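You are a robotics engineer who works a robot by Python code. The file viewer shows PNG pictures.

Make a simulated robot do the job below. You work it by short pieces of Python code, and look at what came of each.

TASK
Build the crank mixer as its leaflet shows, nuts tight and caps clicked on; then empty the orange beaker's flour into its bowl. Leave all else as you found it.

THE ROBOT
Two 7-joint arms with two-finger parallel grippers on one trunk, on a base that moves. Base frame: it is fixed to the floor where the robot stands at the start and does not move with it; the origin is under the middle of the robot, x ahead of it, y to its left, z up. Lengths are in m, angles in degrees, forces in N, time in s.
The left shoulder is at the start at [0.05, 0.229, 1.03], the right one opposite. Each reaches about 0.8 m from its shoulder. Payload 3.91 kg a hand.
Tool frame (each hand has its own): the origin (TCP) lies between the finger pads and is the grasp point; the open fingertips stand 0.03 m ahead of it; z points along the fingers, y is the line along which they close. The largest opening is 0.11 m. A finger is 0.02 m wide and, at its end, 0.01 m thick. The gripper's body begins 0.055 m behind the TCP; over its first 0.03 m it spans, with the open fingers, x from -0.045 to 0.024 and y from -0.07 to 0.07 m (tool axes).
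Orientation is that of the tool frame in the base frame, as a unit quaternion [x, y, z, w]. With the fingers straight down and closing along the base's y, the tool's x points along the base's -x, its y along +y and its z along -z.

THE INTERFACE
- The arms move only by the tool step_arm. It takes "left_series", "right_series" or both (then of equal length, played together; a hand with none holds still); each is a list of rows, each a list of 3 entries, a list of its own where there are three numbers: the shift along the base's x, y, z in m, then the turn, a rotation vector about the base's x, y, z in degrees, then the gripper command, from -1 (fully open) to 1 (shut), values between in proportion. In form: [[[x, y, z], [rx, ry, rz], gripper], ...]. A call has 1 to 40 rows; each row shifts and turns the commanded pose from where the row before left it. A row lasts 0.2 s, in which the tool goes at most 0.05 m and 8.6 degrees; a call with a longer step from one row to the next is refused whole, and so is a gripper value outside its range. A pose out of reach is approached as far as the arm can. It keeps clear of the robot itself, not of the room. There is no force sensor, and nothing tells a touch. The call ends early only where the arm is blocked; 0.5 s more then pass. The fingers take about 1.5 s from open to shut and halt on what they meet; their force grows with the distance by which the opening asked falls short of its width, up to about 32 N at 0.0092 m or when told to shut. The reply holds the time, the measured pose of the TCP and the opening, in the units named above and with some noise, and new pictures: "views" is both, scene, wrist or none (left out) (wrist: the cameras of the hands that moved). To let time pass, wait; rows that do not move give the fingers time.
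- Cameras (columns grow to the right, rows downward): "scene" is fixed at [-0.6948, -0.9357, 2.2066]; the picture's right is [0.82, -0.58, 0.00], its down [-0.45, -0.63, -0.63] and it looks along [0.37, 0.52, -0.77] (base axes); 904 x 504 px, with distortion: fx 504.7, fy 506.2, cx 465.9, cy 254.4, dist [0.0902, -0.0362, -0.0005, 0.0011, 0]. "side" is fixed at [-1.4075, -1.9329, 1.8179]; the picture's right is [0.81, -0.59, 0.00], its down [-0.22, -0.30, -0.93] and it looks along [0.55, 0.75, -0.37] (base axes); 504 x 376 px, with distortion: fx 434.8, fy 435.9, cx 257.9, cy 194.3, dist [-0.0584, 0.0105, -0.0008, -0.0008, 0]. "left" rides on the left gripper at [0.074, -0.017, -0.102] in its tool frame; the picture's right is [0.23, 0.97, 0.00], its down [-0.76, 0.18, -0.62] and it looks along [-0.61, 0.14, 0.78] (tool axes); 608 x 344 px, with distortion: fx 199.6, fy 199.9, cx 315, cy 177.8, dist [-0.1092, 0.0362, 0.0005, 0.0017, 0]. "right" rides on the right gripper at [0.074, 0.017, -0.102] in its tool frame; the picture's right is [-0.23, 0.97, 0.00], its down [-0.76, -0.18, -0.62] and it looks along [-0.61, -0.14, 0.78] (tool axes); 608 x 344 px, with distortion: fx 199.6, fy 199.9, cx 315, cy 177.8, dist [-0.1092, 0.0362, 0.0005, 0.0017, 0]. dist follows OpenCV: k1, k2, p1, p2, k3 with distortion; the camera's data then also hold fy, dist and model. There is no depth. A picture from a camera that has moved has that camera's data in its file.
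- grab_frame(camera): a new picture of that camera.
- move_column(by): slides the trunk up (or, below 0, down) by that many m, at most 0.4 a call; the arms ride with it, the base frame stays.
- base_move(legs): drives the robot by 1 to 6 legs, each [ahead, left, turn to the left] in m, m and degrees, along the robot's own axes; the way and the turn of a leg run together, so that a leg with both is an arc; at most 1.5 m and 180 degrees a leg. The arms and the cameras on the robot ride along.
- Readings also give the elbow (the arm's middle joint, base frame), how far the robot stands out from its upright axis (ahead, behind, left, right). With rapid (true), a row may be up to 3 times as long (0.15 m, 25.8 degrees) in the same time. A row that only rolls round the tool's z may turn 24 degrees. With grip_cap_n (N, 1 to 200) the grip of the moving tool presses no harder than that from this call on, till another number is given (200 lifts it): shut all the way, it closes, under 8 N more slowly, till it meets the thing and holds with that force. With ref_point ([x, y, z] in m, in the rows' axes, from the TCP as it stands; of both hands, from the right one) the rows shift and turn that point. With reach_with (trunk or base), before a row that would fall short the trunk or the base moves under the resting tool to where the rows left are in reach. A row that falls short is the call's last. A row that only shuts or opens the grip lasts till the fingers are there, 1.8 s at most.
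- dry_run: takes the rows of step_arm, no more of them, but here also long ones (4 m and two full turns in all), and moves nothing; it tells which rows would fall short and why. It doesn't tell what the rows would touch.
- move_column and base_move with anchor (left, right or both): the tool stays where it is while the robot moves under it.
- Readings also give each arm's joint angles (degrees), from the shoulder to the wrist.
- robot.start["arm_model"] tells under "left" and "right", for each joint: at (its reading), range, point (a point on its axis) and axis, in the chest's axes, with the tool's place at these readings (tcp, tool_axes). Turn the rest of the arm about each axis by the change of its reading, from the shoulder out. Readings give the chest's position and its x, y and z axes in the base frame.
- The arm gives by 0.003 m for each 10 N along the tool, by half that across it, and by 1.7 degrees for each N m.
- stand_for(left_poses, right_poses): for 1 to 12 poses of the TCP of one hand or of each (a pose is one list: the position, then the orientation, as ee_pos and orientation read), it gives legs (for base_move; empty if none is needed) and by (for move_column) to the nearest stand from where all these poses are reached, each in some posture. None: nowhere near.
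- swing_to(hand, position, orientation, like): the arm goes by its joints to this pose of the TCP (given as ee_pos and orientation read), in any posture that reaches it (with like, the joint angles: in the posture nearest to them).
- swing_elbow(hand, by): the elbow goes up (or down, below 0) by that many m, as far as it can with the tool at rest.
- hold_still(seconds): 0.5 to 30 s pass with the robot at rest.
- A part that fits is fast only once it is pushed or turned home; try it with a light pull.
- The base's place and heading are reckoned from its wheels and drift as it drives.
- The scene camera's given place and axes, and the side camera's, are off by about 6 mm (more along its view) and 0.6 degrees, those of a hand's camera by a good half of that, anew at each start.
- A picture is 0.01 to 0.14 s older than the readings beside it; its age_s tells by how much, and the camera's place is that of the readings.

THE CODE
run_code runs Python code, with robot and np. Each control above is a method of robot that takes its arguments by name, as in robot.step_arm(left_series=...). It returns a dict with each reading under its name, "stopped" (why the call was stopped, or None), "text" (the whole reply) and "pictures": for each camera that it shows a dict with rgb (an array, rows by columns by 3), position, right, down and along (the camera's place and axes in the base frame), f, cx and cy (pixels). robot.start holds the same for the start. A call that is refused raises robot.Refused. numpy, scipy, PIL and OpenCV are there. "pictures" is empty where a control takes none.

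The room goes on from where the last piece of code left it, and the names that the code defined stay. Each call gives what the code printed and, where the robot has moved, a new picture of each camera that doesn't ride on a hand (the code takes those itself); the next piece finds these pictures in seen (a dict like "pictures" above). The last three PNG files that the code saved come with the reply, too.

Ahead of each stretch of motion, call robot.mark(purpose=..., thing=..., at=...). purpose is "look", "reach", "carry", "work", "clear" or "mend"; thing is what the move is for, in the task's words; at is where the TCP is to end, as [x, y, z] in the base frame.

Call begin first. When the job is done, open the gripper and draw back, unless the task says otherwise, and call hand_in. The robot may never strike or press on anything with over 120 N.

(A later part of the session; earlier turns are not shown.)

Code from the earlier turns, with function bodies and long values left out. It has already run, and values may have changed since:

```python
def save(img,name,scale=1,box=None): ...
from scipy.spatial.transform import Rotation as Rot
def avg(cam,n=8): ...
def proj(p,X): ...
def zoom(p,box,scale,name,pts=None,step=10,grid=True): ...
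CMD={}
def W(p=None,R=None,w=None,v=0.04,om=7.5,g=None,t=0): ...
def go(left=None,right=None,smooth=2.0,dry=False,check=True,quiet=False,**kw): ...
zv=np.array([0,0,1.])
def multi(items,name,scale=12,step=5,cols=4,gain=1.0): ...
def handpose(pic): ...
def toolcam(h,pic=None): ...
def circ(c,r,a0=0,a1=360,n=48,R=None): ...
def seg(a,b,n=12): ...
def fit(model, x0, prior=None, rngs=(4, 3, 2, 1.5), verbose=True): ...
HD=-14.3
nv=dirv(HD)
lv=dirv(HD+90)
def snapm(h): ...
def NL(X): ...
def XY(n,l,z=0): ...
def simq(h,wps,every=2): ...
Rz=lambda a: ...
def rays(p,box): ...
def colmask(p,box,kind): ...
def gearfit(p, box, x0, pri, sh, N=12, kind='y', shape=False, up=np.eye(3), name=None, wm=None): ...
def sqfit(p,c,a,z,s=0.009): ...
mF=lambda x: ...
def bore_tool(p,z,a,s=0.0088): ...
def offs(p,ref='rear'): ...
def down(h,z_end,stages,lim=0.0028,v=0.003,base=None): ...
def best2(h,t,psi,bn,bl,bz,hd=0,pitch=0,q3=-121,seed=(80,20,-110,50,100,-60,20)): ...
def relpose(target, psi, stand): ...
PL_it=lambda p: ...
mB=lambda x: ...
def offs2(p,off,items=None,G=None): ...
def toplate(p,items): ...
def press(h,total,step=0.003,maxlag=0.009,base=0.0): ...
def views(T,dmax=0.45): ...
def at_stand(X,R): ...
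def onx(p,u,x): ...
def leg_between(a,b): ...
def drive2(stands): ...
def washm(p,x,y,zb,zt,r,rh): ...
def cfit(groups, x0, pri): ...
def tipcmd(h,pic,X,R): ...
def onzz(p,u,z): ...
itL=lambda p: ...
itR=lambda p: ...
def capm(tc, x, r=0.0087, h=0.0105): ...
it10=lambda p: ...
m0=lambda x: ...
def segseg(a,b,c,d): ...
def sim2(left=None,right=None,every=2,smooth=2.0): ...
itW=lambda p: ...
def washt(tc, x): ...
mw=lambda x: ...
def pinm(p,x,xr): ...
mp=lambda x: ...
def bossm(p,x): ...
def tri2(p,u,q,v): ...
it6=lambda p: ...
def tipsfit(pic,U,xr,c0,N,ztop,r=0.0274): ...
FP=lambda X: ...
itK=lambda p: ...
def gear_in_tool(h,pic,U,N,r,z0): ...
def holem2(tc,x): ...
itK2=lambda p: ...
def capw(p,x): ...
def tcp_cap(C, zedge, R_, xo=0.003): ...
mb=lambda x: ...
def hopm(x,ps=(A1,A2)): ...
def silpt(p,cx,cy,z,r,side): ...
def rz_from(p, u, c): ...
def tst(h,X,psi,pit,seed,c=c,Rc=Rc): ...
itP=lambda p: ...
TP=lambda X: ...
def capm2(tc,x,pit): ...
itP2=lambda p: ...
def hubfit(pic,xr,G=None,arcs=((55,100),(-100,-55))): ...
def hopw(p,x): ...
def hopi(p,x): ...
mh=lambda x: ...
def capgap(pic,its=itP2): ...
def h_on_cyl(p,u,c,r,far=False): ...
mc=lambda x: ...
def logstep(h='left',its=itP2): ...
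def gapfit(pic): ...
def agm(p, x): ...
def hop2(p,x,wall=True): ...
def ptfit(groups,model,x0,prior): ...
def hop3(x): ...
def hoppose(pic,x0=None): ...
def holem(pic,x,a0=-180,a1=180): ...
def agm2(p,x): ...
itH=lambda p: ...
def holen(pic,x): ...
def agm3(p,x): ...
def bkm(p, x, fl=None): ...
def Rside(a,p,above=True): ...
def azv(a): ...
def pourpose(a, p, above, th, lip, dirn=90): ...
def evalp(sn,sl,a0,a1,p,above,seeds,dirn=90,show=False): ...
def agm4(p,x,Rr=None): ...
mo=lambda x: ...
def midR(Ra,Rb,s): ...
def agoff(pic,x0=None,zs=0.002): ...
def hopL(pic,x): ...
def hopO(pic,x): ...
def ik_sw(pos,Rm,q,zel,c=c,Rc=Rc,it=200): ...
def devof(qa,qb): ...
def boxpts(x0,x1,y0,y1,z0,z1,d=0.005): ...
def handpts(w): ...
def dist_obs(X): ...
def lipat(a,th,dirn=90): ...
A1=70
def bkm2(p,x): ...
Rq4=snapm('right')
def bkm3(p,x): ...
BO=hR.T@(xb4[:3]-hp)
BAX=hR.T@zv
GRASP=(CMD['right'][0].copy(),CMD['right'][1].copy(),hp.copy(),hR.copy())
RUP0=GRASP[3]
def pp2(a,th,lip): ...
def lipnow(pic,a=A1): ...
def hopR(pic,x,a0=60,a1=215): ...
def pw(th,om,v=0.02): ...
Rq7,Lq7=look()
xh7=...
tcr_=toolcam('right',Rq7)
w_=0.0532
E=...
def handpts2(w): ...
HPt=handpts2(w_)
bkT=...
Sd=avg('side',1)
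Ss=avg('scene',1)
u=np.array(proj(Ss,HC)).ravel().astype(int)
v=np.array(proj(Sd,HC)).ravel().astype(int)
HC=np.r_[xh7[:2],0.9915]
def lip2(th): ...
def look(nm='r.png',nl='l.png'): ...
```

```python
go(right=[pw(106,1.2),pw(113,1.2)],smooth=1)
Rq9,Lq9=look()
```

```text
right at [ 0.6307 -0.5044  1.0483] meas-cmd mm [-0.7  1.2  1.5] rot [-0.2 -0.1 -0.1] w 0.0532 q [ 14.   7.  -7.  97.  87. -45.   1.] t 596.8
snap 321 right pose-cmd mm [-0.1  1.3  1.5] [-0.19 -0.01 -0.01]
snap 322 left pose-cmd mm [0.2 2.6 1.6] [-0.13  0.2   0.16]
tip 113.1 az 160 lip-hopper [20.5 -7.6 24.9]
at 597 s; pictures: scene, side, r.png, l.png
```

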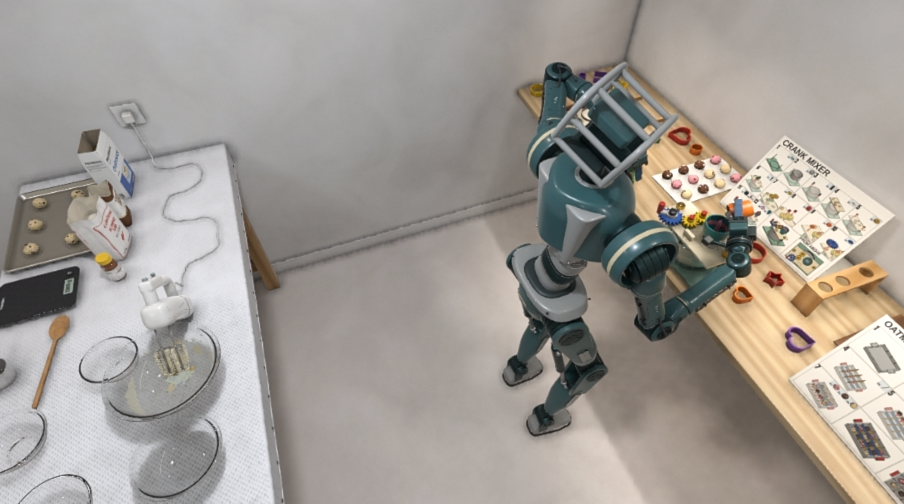

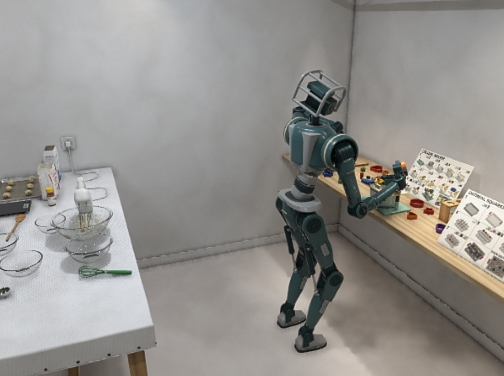

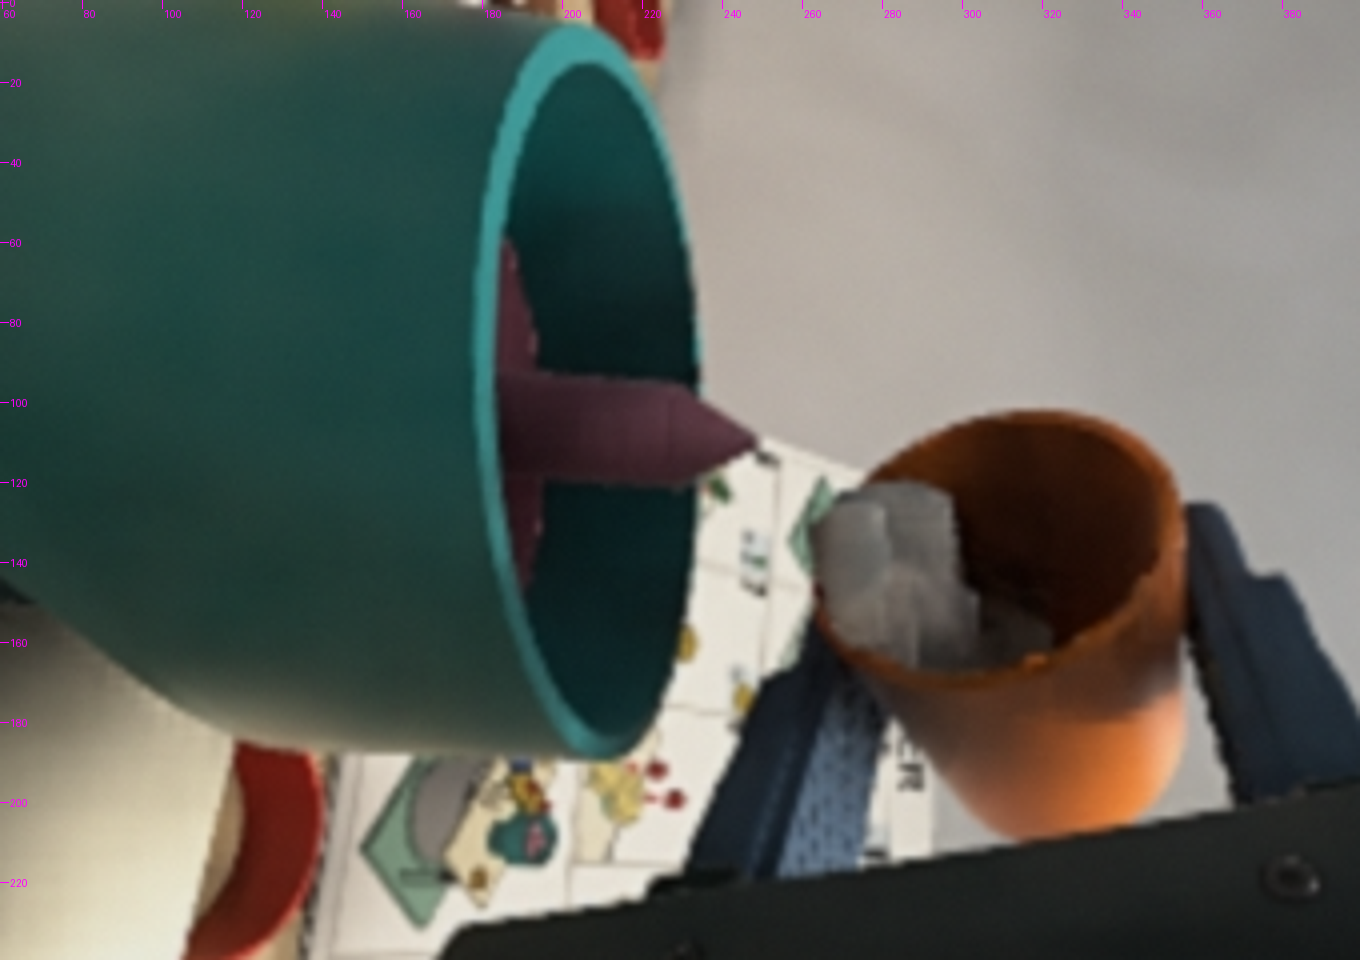

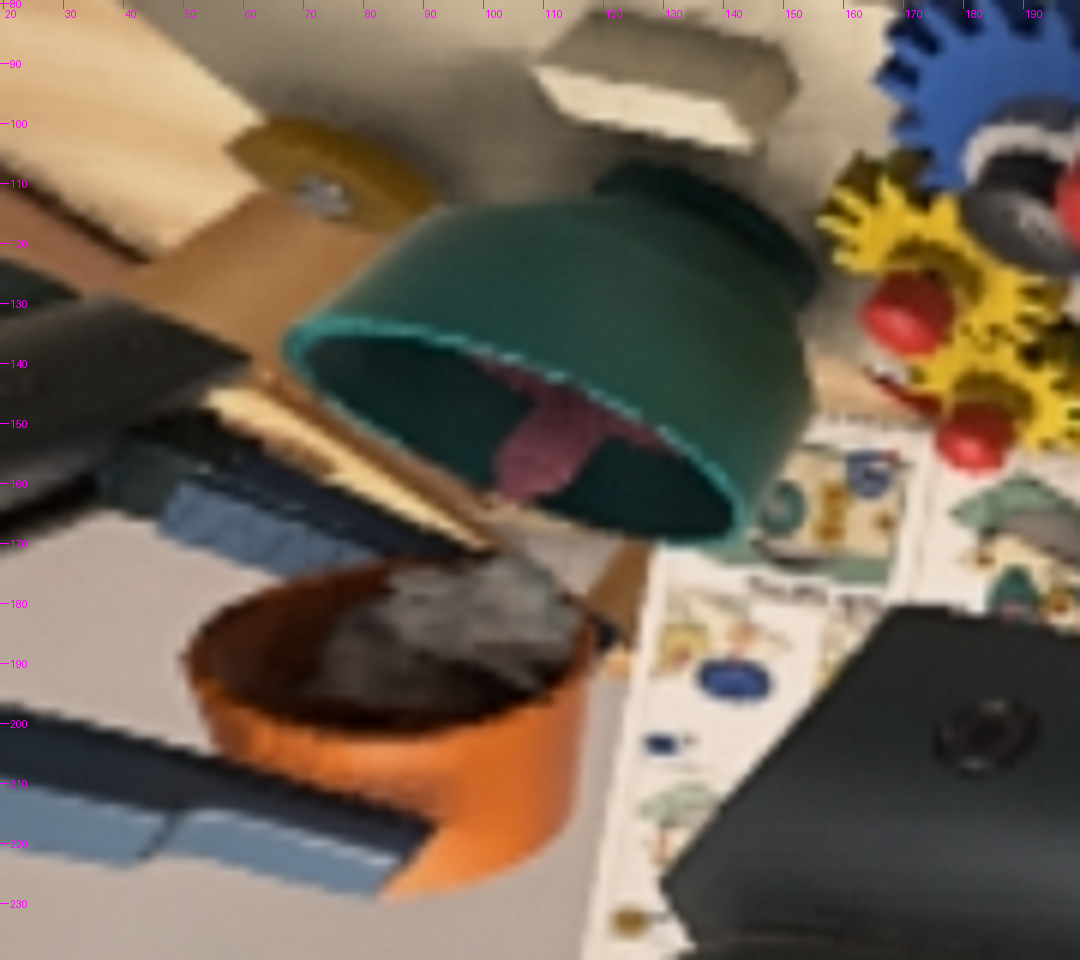

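```python
R113=CMD['right'][1].copy(); z_=R113[:,2]; az0=np.degrees(np.arctan2(z_@lv,z_@nv)); el0=np.degrees(np.arcsin(z_[2])); print(az0,el0)
def pp3(phi,el,h=0.023,off=0.022):
    axh=np.cross(azv(az0),zv)
    R_=Rot.from_rotvec(axh*np.radians(el-el0)).as_matrix()@R113@Rot.from_euler('z',-phi,degrees=True).as_matrix()
    ax=R_@BAX; d=-zv+ax*(ax@zv); d/=np.linalg.norm(d); u=ax*[1,1,0]; u/=np.linalg.norm(u)
    lip=HC-u*off+zv*h
    return lip-d*0.026-R_@BO,R_,np.degrees(np.arccos(ax[2])),np.degrees(np.arctan2(u@lv,u@nv))
for phi,el in((0,el0),(8,6),(16,5),(24,4),(32,3),(40,3),(48,3)):
    P_,R_,th,az_=pp3(phi,el); print(phi,el,'tip %.0f az %.0f'%(th,az_),NL(P_).round(3),{k:dist_obs(P_+v@R_.T) for k,v in list(HPt.items())+[('beaker',bkT)]})
simq('right',[W(*pp3(phi,el)[:2]) for phi,el in((16,5),(32,3),(48,3))],2)
save(Rq9['rgb'],'r.png',2.2)
```

```text
52.899153437000734 6.806406564181122
0 6.806406564181122 tip 113 az 160 [ 0.028 -0.062  1.046] {'fing': 'hop 10', 'body': 'hop 17', 'back': 'nut 21', 'cam': 'hop 52', 'beaker': 'stem 16'}
8 6 tip 120 az 161 [ 0.024 -0.06   1.048] {'fing': 'hop 14', 'body': 'hop 19', 'back': 'nut 19', 'cam': 'hop 52', 'beaker': 'stem 16'}
16 5 tip 128 az 162 [ 0.02  -0.058  1.049] {'fing': 'hop 18', 'body': 'hop 22', 'back': 'nut 19', 'cam': 'plate 49', 'beaker': 'stem 17'}
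24 4 tip 135 az 165 [ 0.016 -0.056  1.049] {'fing': 'hop 21', 'body': 'hop 25', 'back': 'nut 21', 'cam': 'plate 42', 'beaker': 'stem 17'}
32 3 tip 142 az 169 [ 0.012 -0.053  1.049] {'fing': 'hop 25', 'body': 'hop 29', 'back': 'nut 25', 'cam': 'plate 36', 'beaker': 'stem 17'}
40 3 tip 149 az 174 [ 0.008 -0.051  1.049] {'fing': 'hop 29', 'body': 'hop 31', 'back': 'nut 29', 'cam': 'plate 29', 'beaker': 'stem 17'}
48 3 tip 155 az -178 [ 0.005 -0.05   1.047] {'fing': 'stem 30', 'body': 'hop 33', 'back': 'nut 35', 'cam': 'plate 24', 'beaker': 'stem 17'}
[ 0.028 -0.063  1.047] [ 15.   9.  -9.  97.  89. -43.   1.] elbow [-0.37 -0.26  0.94] 0.0
[ 0.025 -0.061  1.048] [ 15.  11. -11.  98.  89. -41.  -4.] elbow [-0.37 -0.28  0.94] 0.0
[ 0.018 -0.057  1.049] [ 15.  14. -13. 101.  86. -39. -13.] elbow [-0.37 -0.29  0.94] 0.0
[ 0.011 -0.053  1.049] [ 14.  16. -16. 103.  84. -37. -23.] elbow [-0.37 -0.3   0.94] 0.0
[ 0.005 -0.05   1.047] [ 14.  17. -17. 104.  84. -35. -34.] elbow [-0.38 -0.3   0.95] 0.0
[ 0.005 -0.05   1.047] [ 14.  18. -18. 104.  84. -34. -35.] elbow [-0.38 -0.31  0.95] 0.0
at 597 s; pictures: r.png
```

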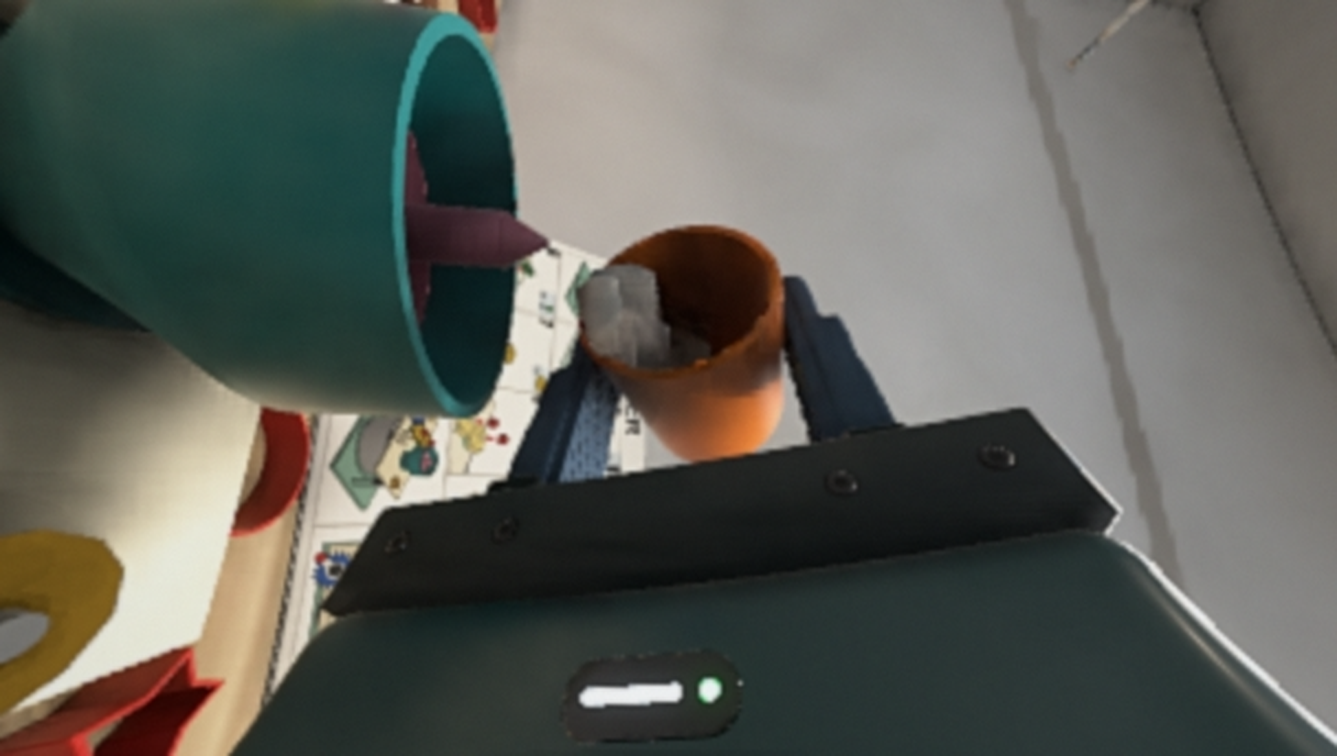

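```python
RES=np.array([0.0,0.0012,0.001])
def pw3(phi,el,om,**k):
    P_,R_,_,_=pp3(phi,el,**k); return W(p=P_-RES,R=R_,om=om,v=0.02)
go(right=[pw3(8,6,1.3,h=0.022),pw3(16,5,1.3,h=0.021)],smooth=1)
Rq10,Lq10=look()
```

```text
right at [ 0.6265 -0.4979  1.0455] meas-cmd mm [ 1.8  1.9 -0.4] rot [-0.2  0.   0.2] w 0.0532 q [ 14.   8.  -8.  99.  84. -44. -11.] t 601.7
snap 323 right pose-cmd mm [ 2.   2.5 -0.2] [-0.11  0.05  0.3 ]
snap 324 left pose-cmd mm [0.2 2.6 1.6] [-0.13  0.2   0.16]
tip 127.6 az 163 lip-hopper [22.6 -4.9 19.8]
at 602 s; pictures: scene, side, r.png, l.png
```

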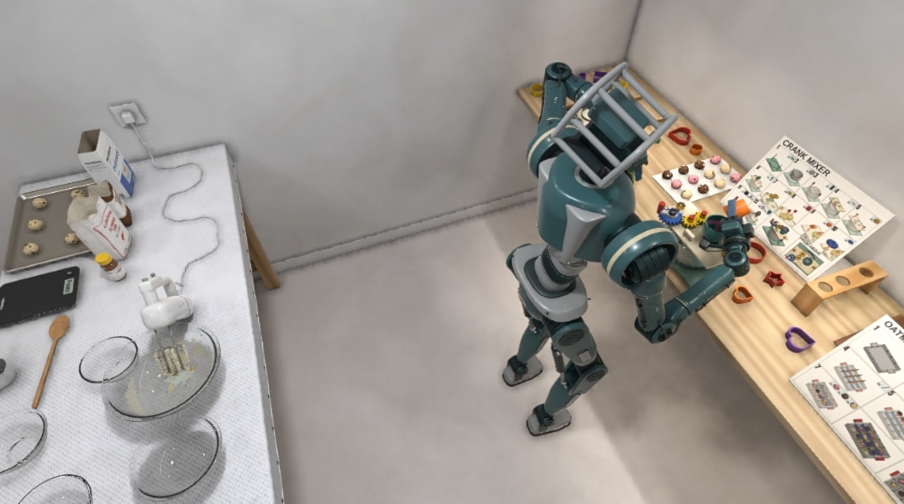

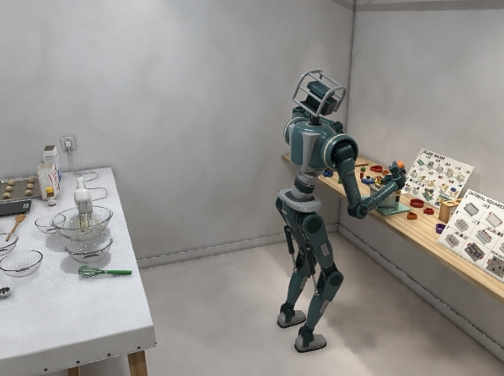

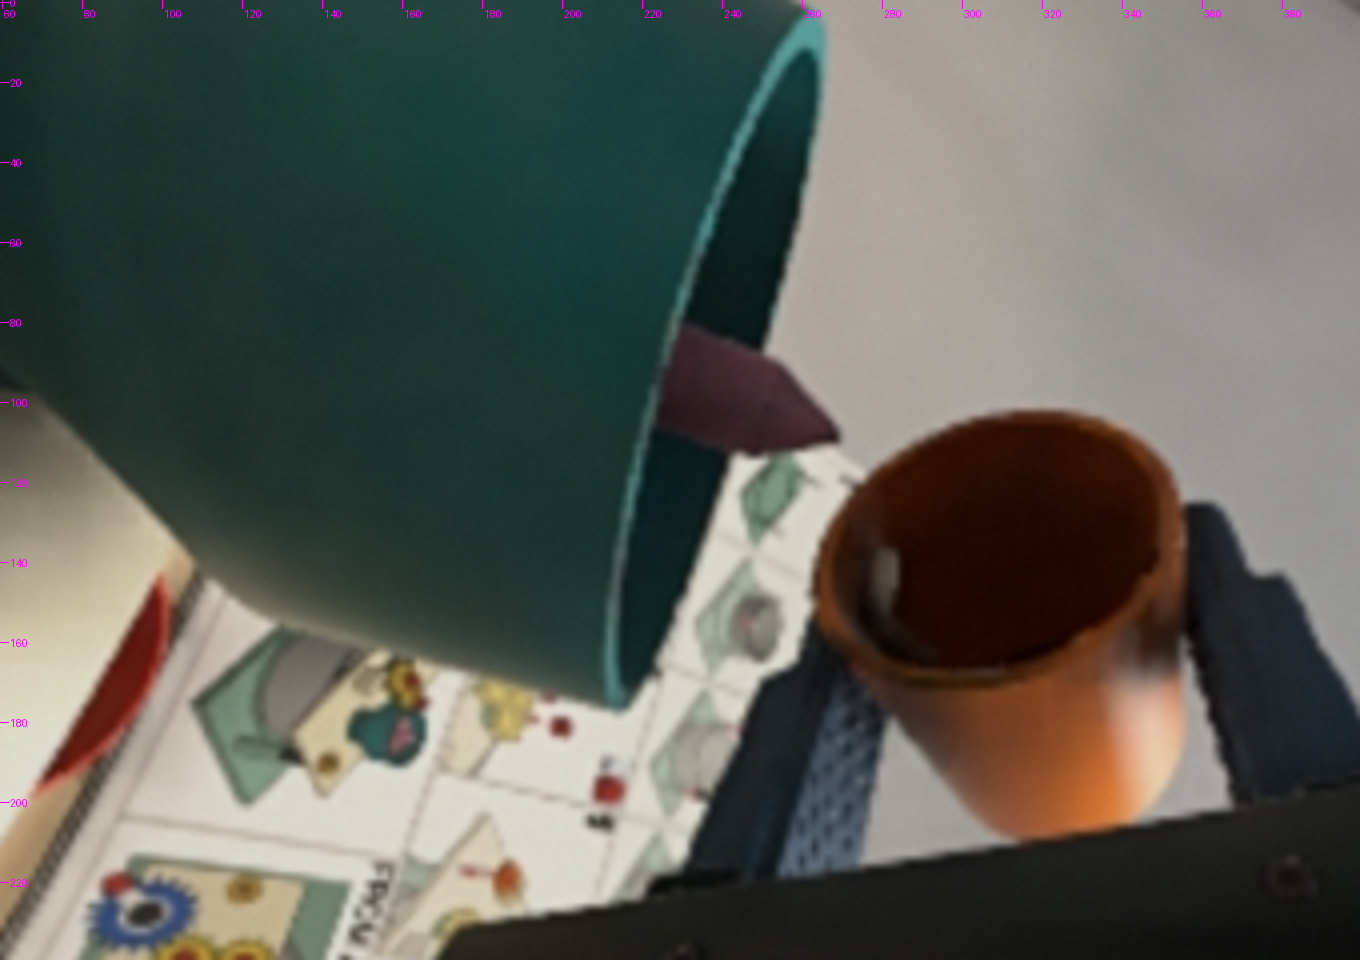

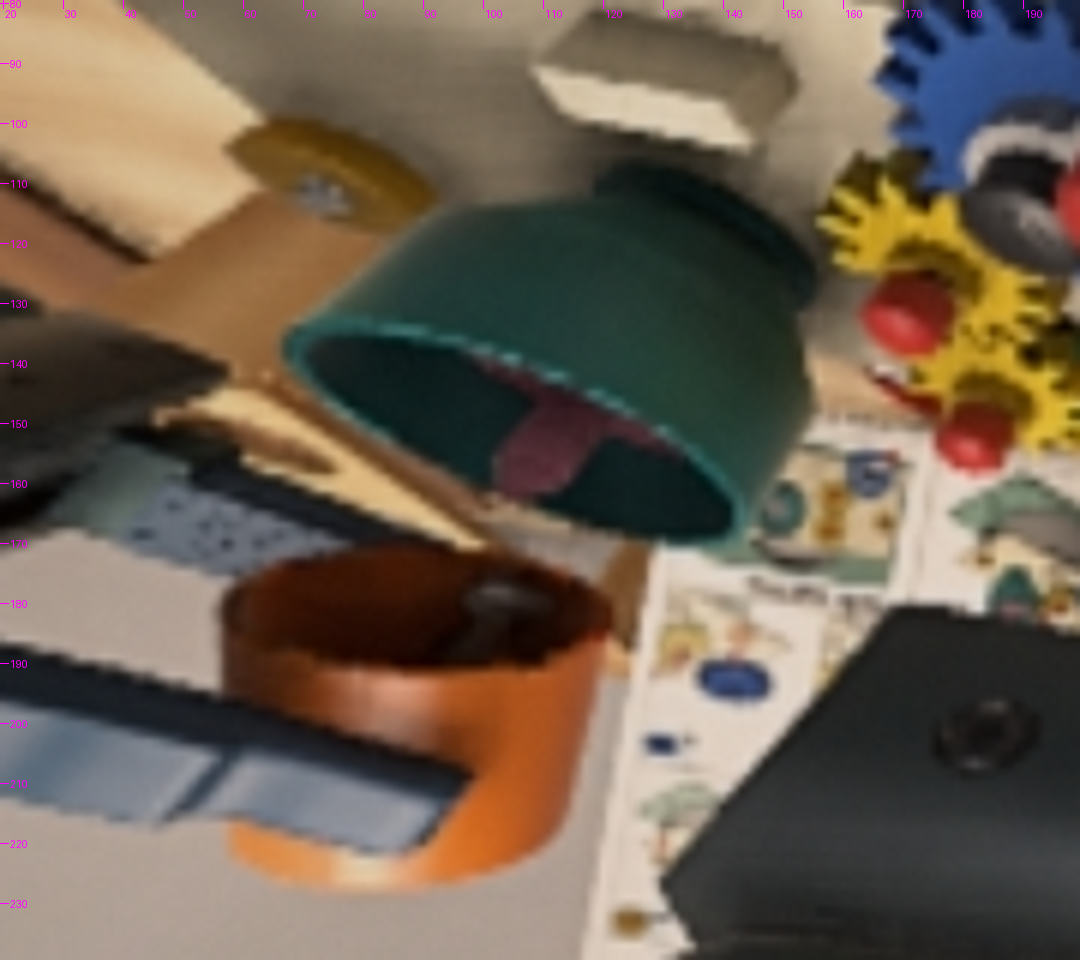

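```python
RES=np.array([0.0012,0.002,0.0])
go(right=[pw3(24,4,2.2,h=0.022,off=0.021),pw3(32,3,2.5,h=0.023,off=0.021),pw3(41,3,2.5,h=0.024,off=0.021),W(t=2)],smooth=1)
Rq11,Lq11=look()
multi([(Rq10,(250,90,370,200)),(Rq11,(250,90,370,200))],'a.png',scale=6,step=20,cols=2,gain=2.2)
```

```text
right at [ 0.6115 -0.4892  1.0493] meas-cmd mm [-0.6  1.7 -0.1] rot [ 0.  -0.   0.3] w 0.0532 q [ 12.  11. -11. 104.  81. -42. -30.] t 604.7
snap 325 right pose-cmd mm [-0.2  2.6 -0.8] [ 0.03 -0.01  0.28]
snap 326 left pose-cmd mm [0.3 2.5 1.6] [-0.13  0.2   0.15]
tip 149.4 az 175 lip-hopper [19.4 -1.5 23.2]
at 605 s; pictures: scene, side, r.png, l.png, a.png
```

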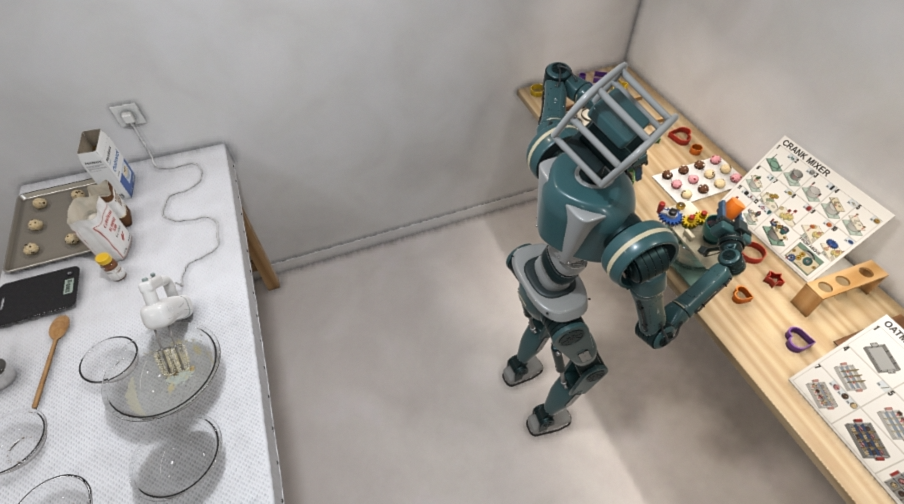

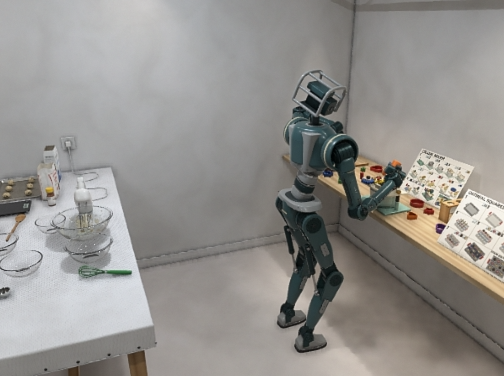

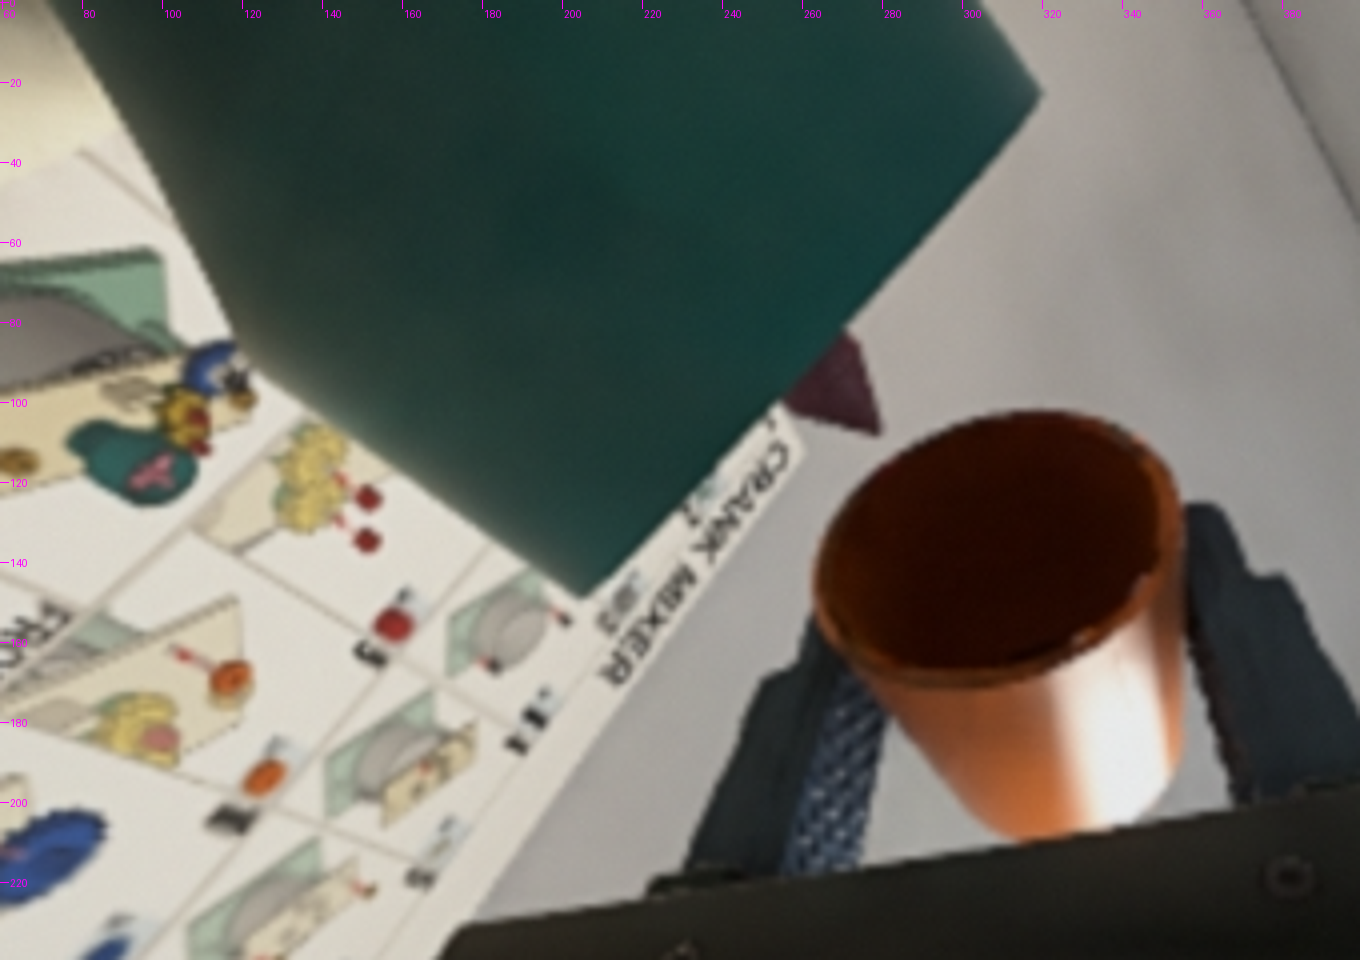

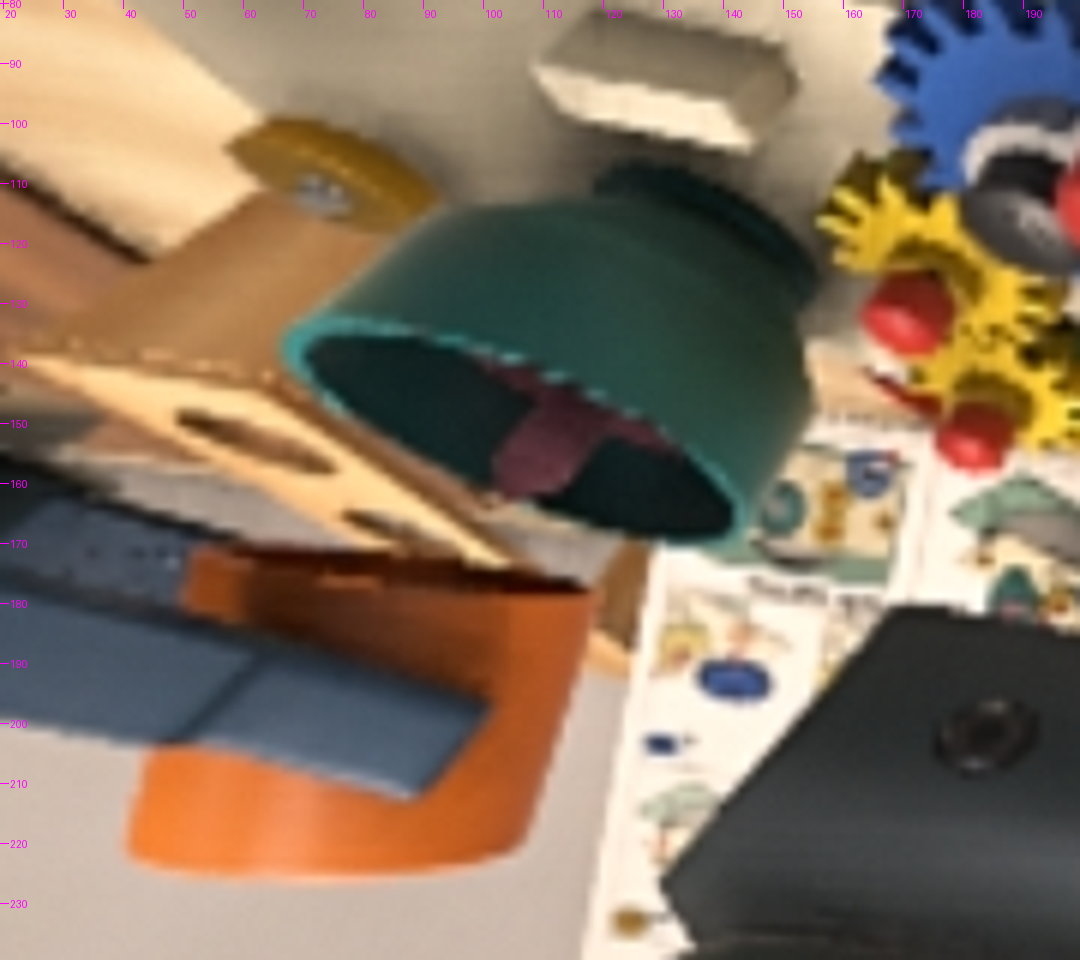

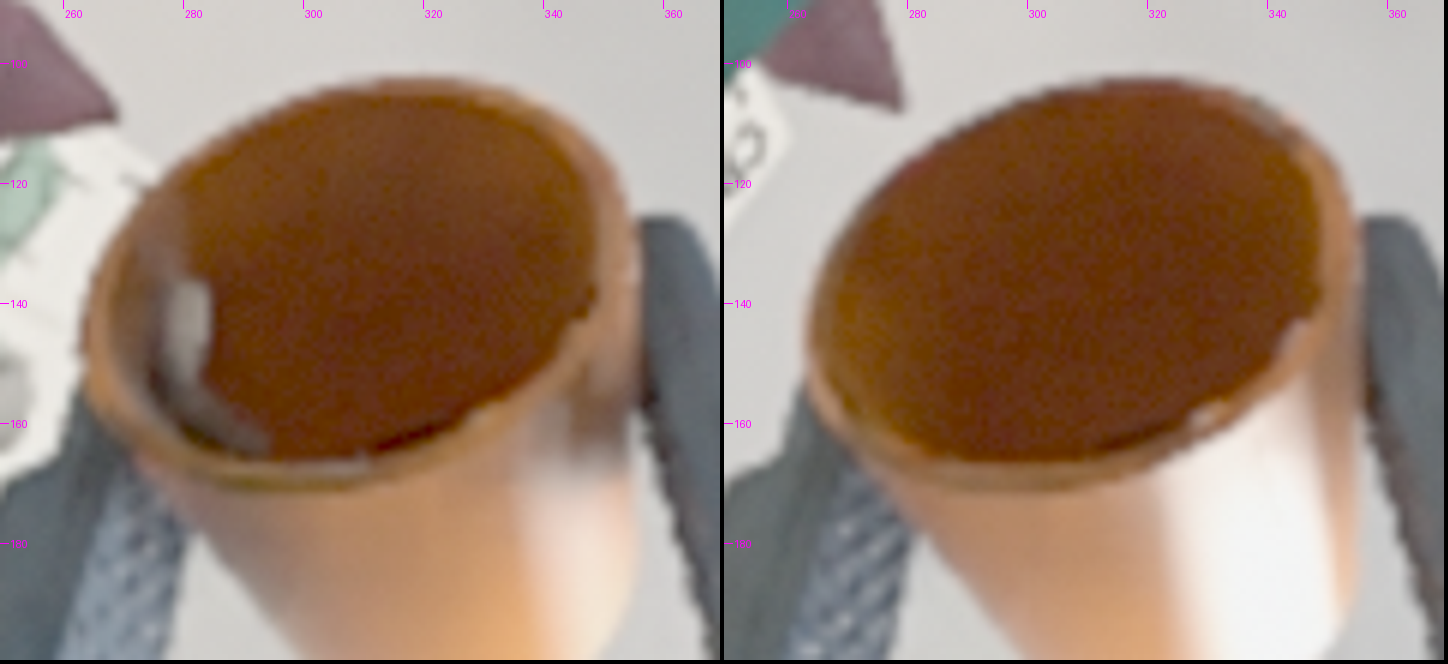

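```python
RES=np.array([0.0003,0.0015,0.0])
def lip2(th): return HC-azv(A1+90)*np.interp(th,[20,45,80,130],[0.035,0.021,0.022,0.022])+zv*np.interp(th,[20,30,55,75,95,130],[0.075,0.066,0.050,0.040,0.032,0.028])
robot.mark(purpose='carry',thing='orange beaker',at=[float(v) for v in GRASP[2]])
go(right=[pw3(20,4.5,7,h=0.026),pw3(0,el0,7,h=0.029),pw(95,7),pw(75,7),pw(58,7)],smooth=1.5)
Rq12,Lq12=look()
multi([(Rq12,(120,100,270,240)),(Lq12,(40,160,150,250))],'a.png',scale=6,step=20,cols=2,gain=1.8)
```

```text
right at [ 0.6483 -0.517   1.0503] meas-cmd mm [-1.   0.6 -0.4] rot [ 0.1 -0.2 -0.1] w 0.0532 q [ 22.   9.  -6.  98.  67. -58.  74.] t 608.3
snap 327 right pose-cmd mm [-0.4  0.4 -0.1] [ 0.13 -0.11 -0.13]
snap 328 left pose-cmd mm [0.2 2.6 1.6] [-0.13  0.2   0.16]
tip 58.0 az 160 lip-hopper [19.7 -8.6 48.4]
at 608 s; pictures: scene, side, r.png, l.png, a.png
```

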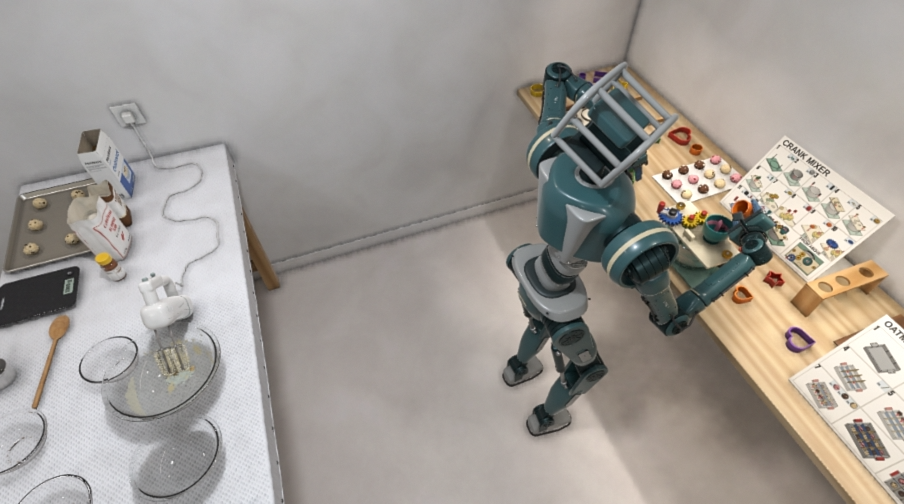

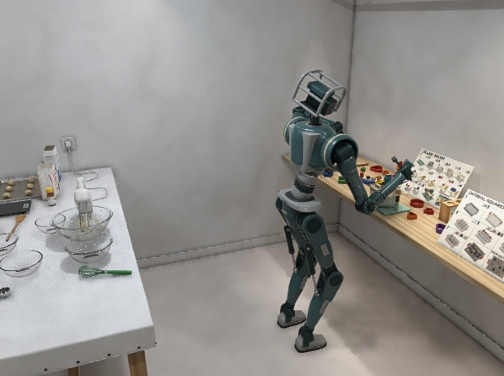

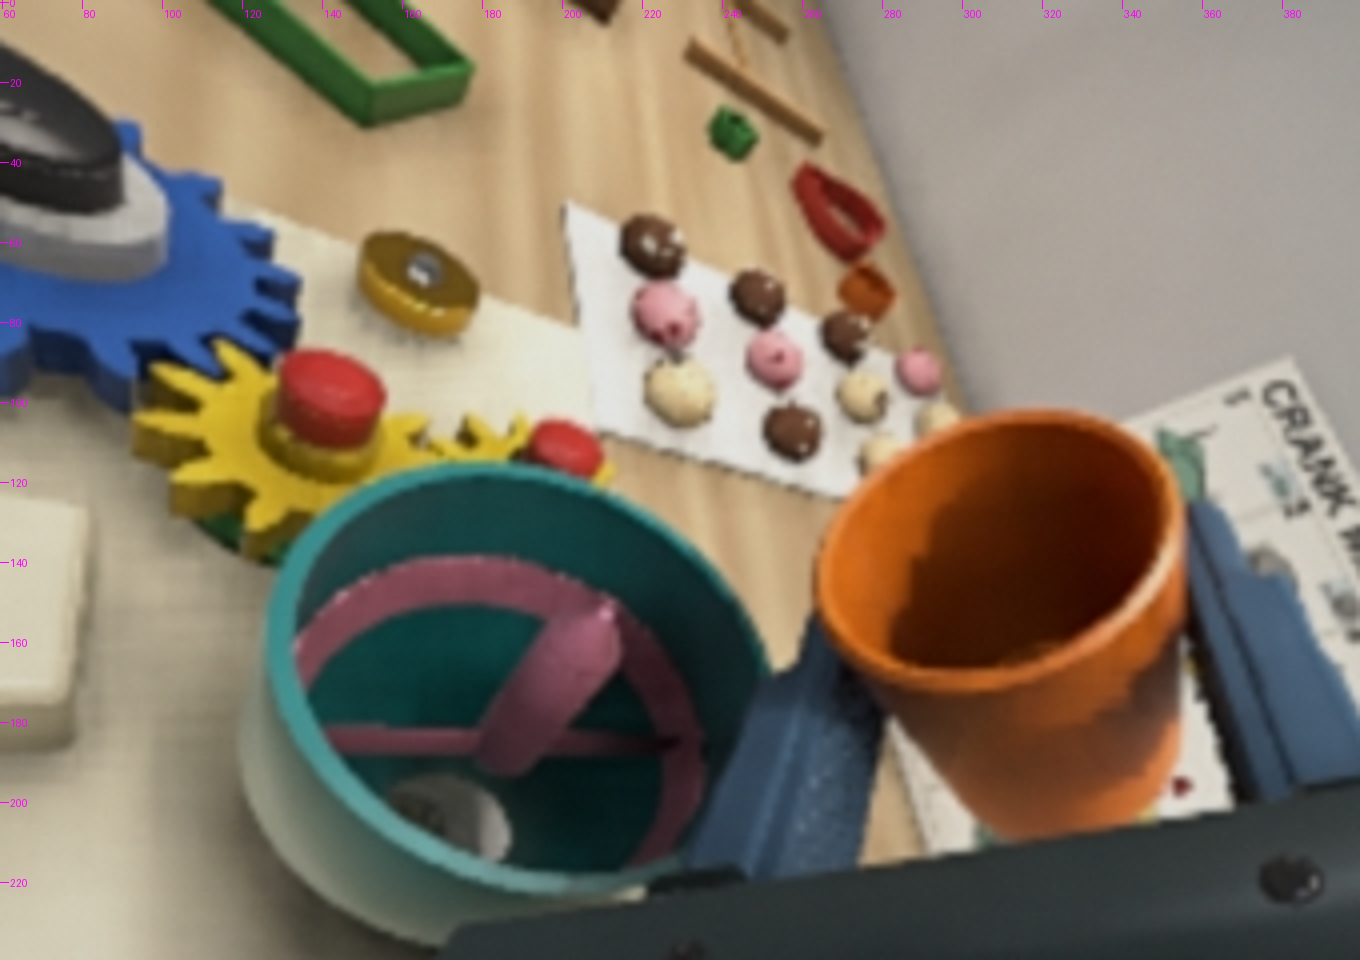

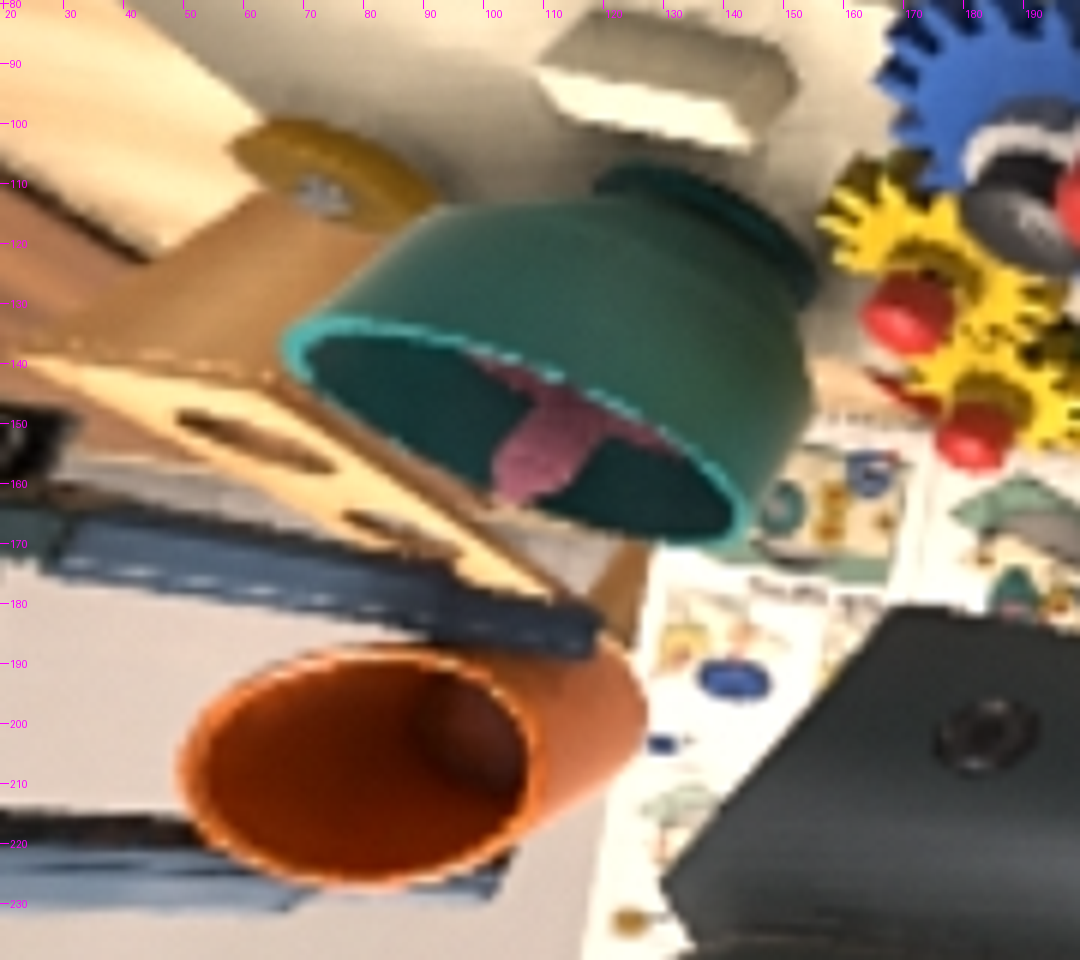

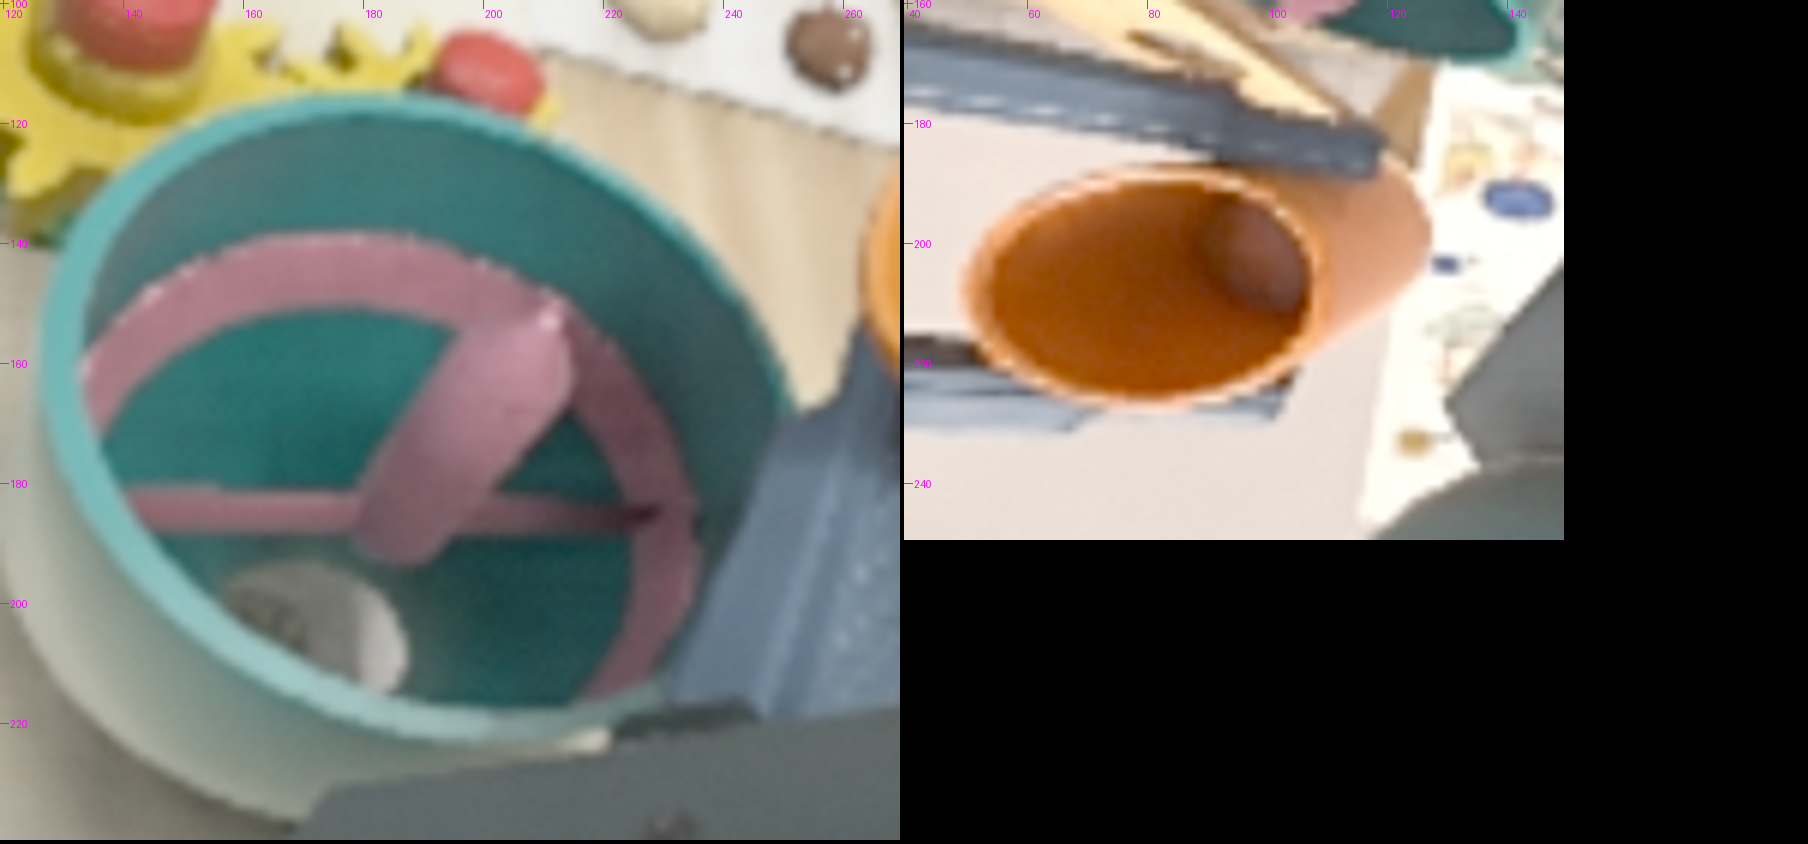

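```python
Pc,Rc_g=GRASP[0],GRASP[1]
P20b,R20b=pp2(A1,22,HC-azv(A1+90)*0.035+zv*0.078)
wr=[pw(40,7),W(p=P20b,R=R20b,om=7,v=0.02),W(p=P20b-azv(A1+60)*0.06+[0,0,0.002],R=Rz(A1-8-10)@RUP0,v=0.035,om=7),W(p=XY(-0.03,-0.29,1.02),R=Rz(26)@Rc_g,v=0.04),W(p=Pc+[0,0,0.08],R=Rc_g,v=0.04),W(p=Pc+[0,0,0.008],v=0.02)]
go(right=wr,smooth=2.5)
Rq13=snapm('right'); Lq13=snapm('left'); hp,hR=handpose(Rq13)
print('hand vs grasp mm',((NL(hp)-NL(GRASP[2]))*1000).round(1),Rot.from_matrix(hR@GRASP[3].T).as_rotvec(degrees=True).round(2))
multi([(Rq4,(200,30,440,230)),(Rq13,(200,30,440,230))],'r.png',scale=3.2,step=20,cols=2)
save(Lq13['rgb'],'l.png',2.2)
```

```text
right at [ 0.4571 -0.8158  0.8488] meas-cmd mm [ 0.7 -0.4  0.4] rot [ 0.1 -0.1  0.1] w 0.0532 q [ -7.   4.  38.  95.  71. -47. 109.] t 613.7
snap 329 right pose-cmd mm [ 0.6 -0.  -0. ] [ 0.05 -0.14  0.04]
snap 330 left pose-cmd mm [0.2 2.6 1.6] [-0.13  0.2   0.16]
hand vs grasp mm [ 1.7 -0.5  9.6] [-0.26 -0.2  -0.17]
at 614 s; pictures: scene, side, r.png, l.png
```

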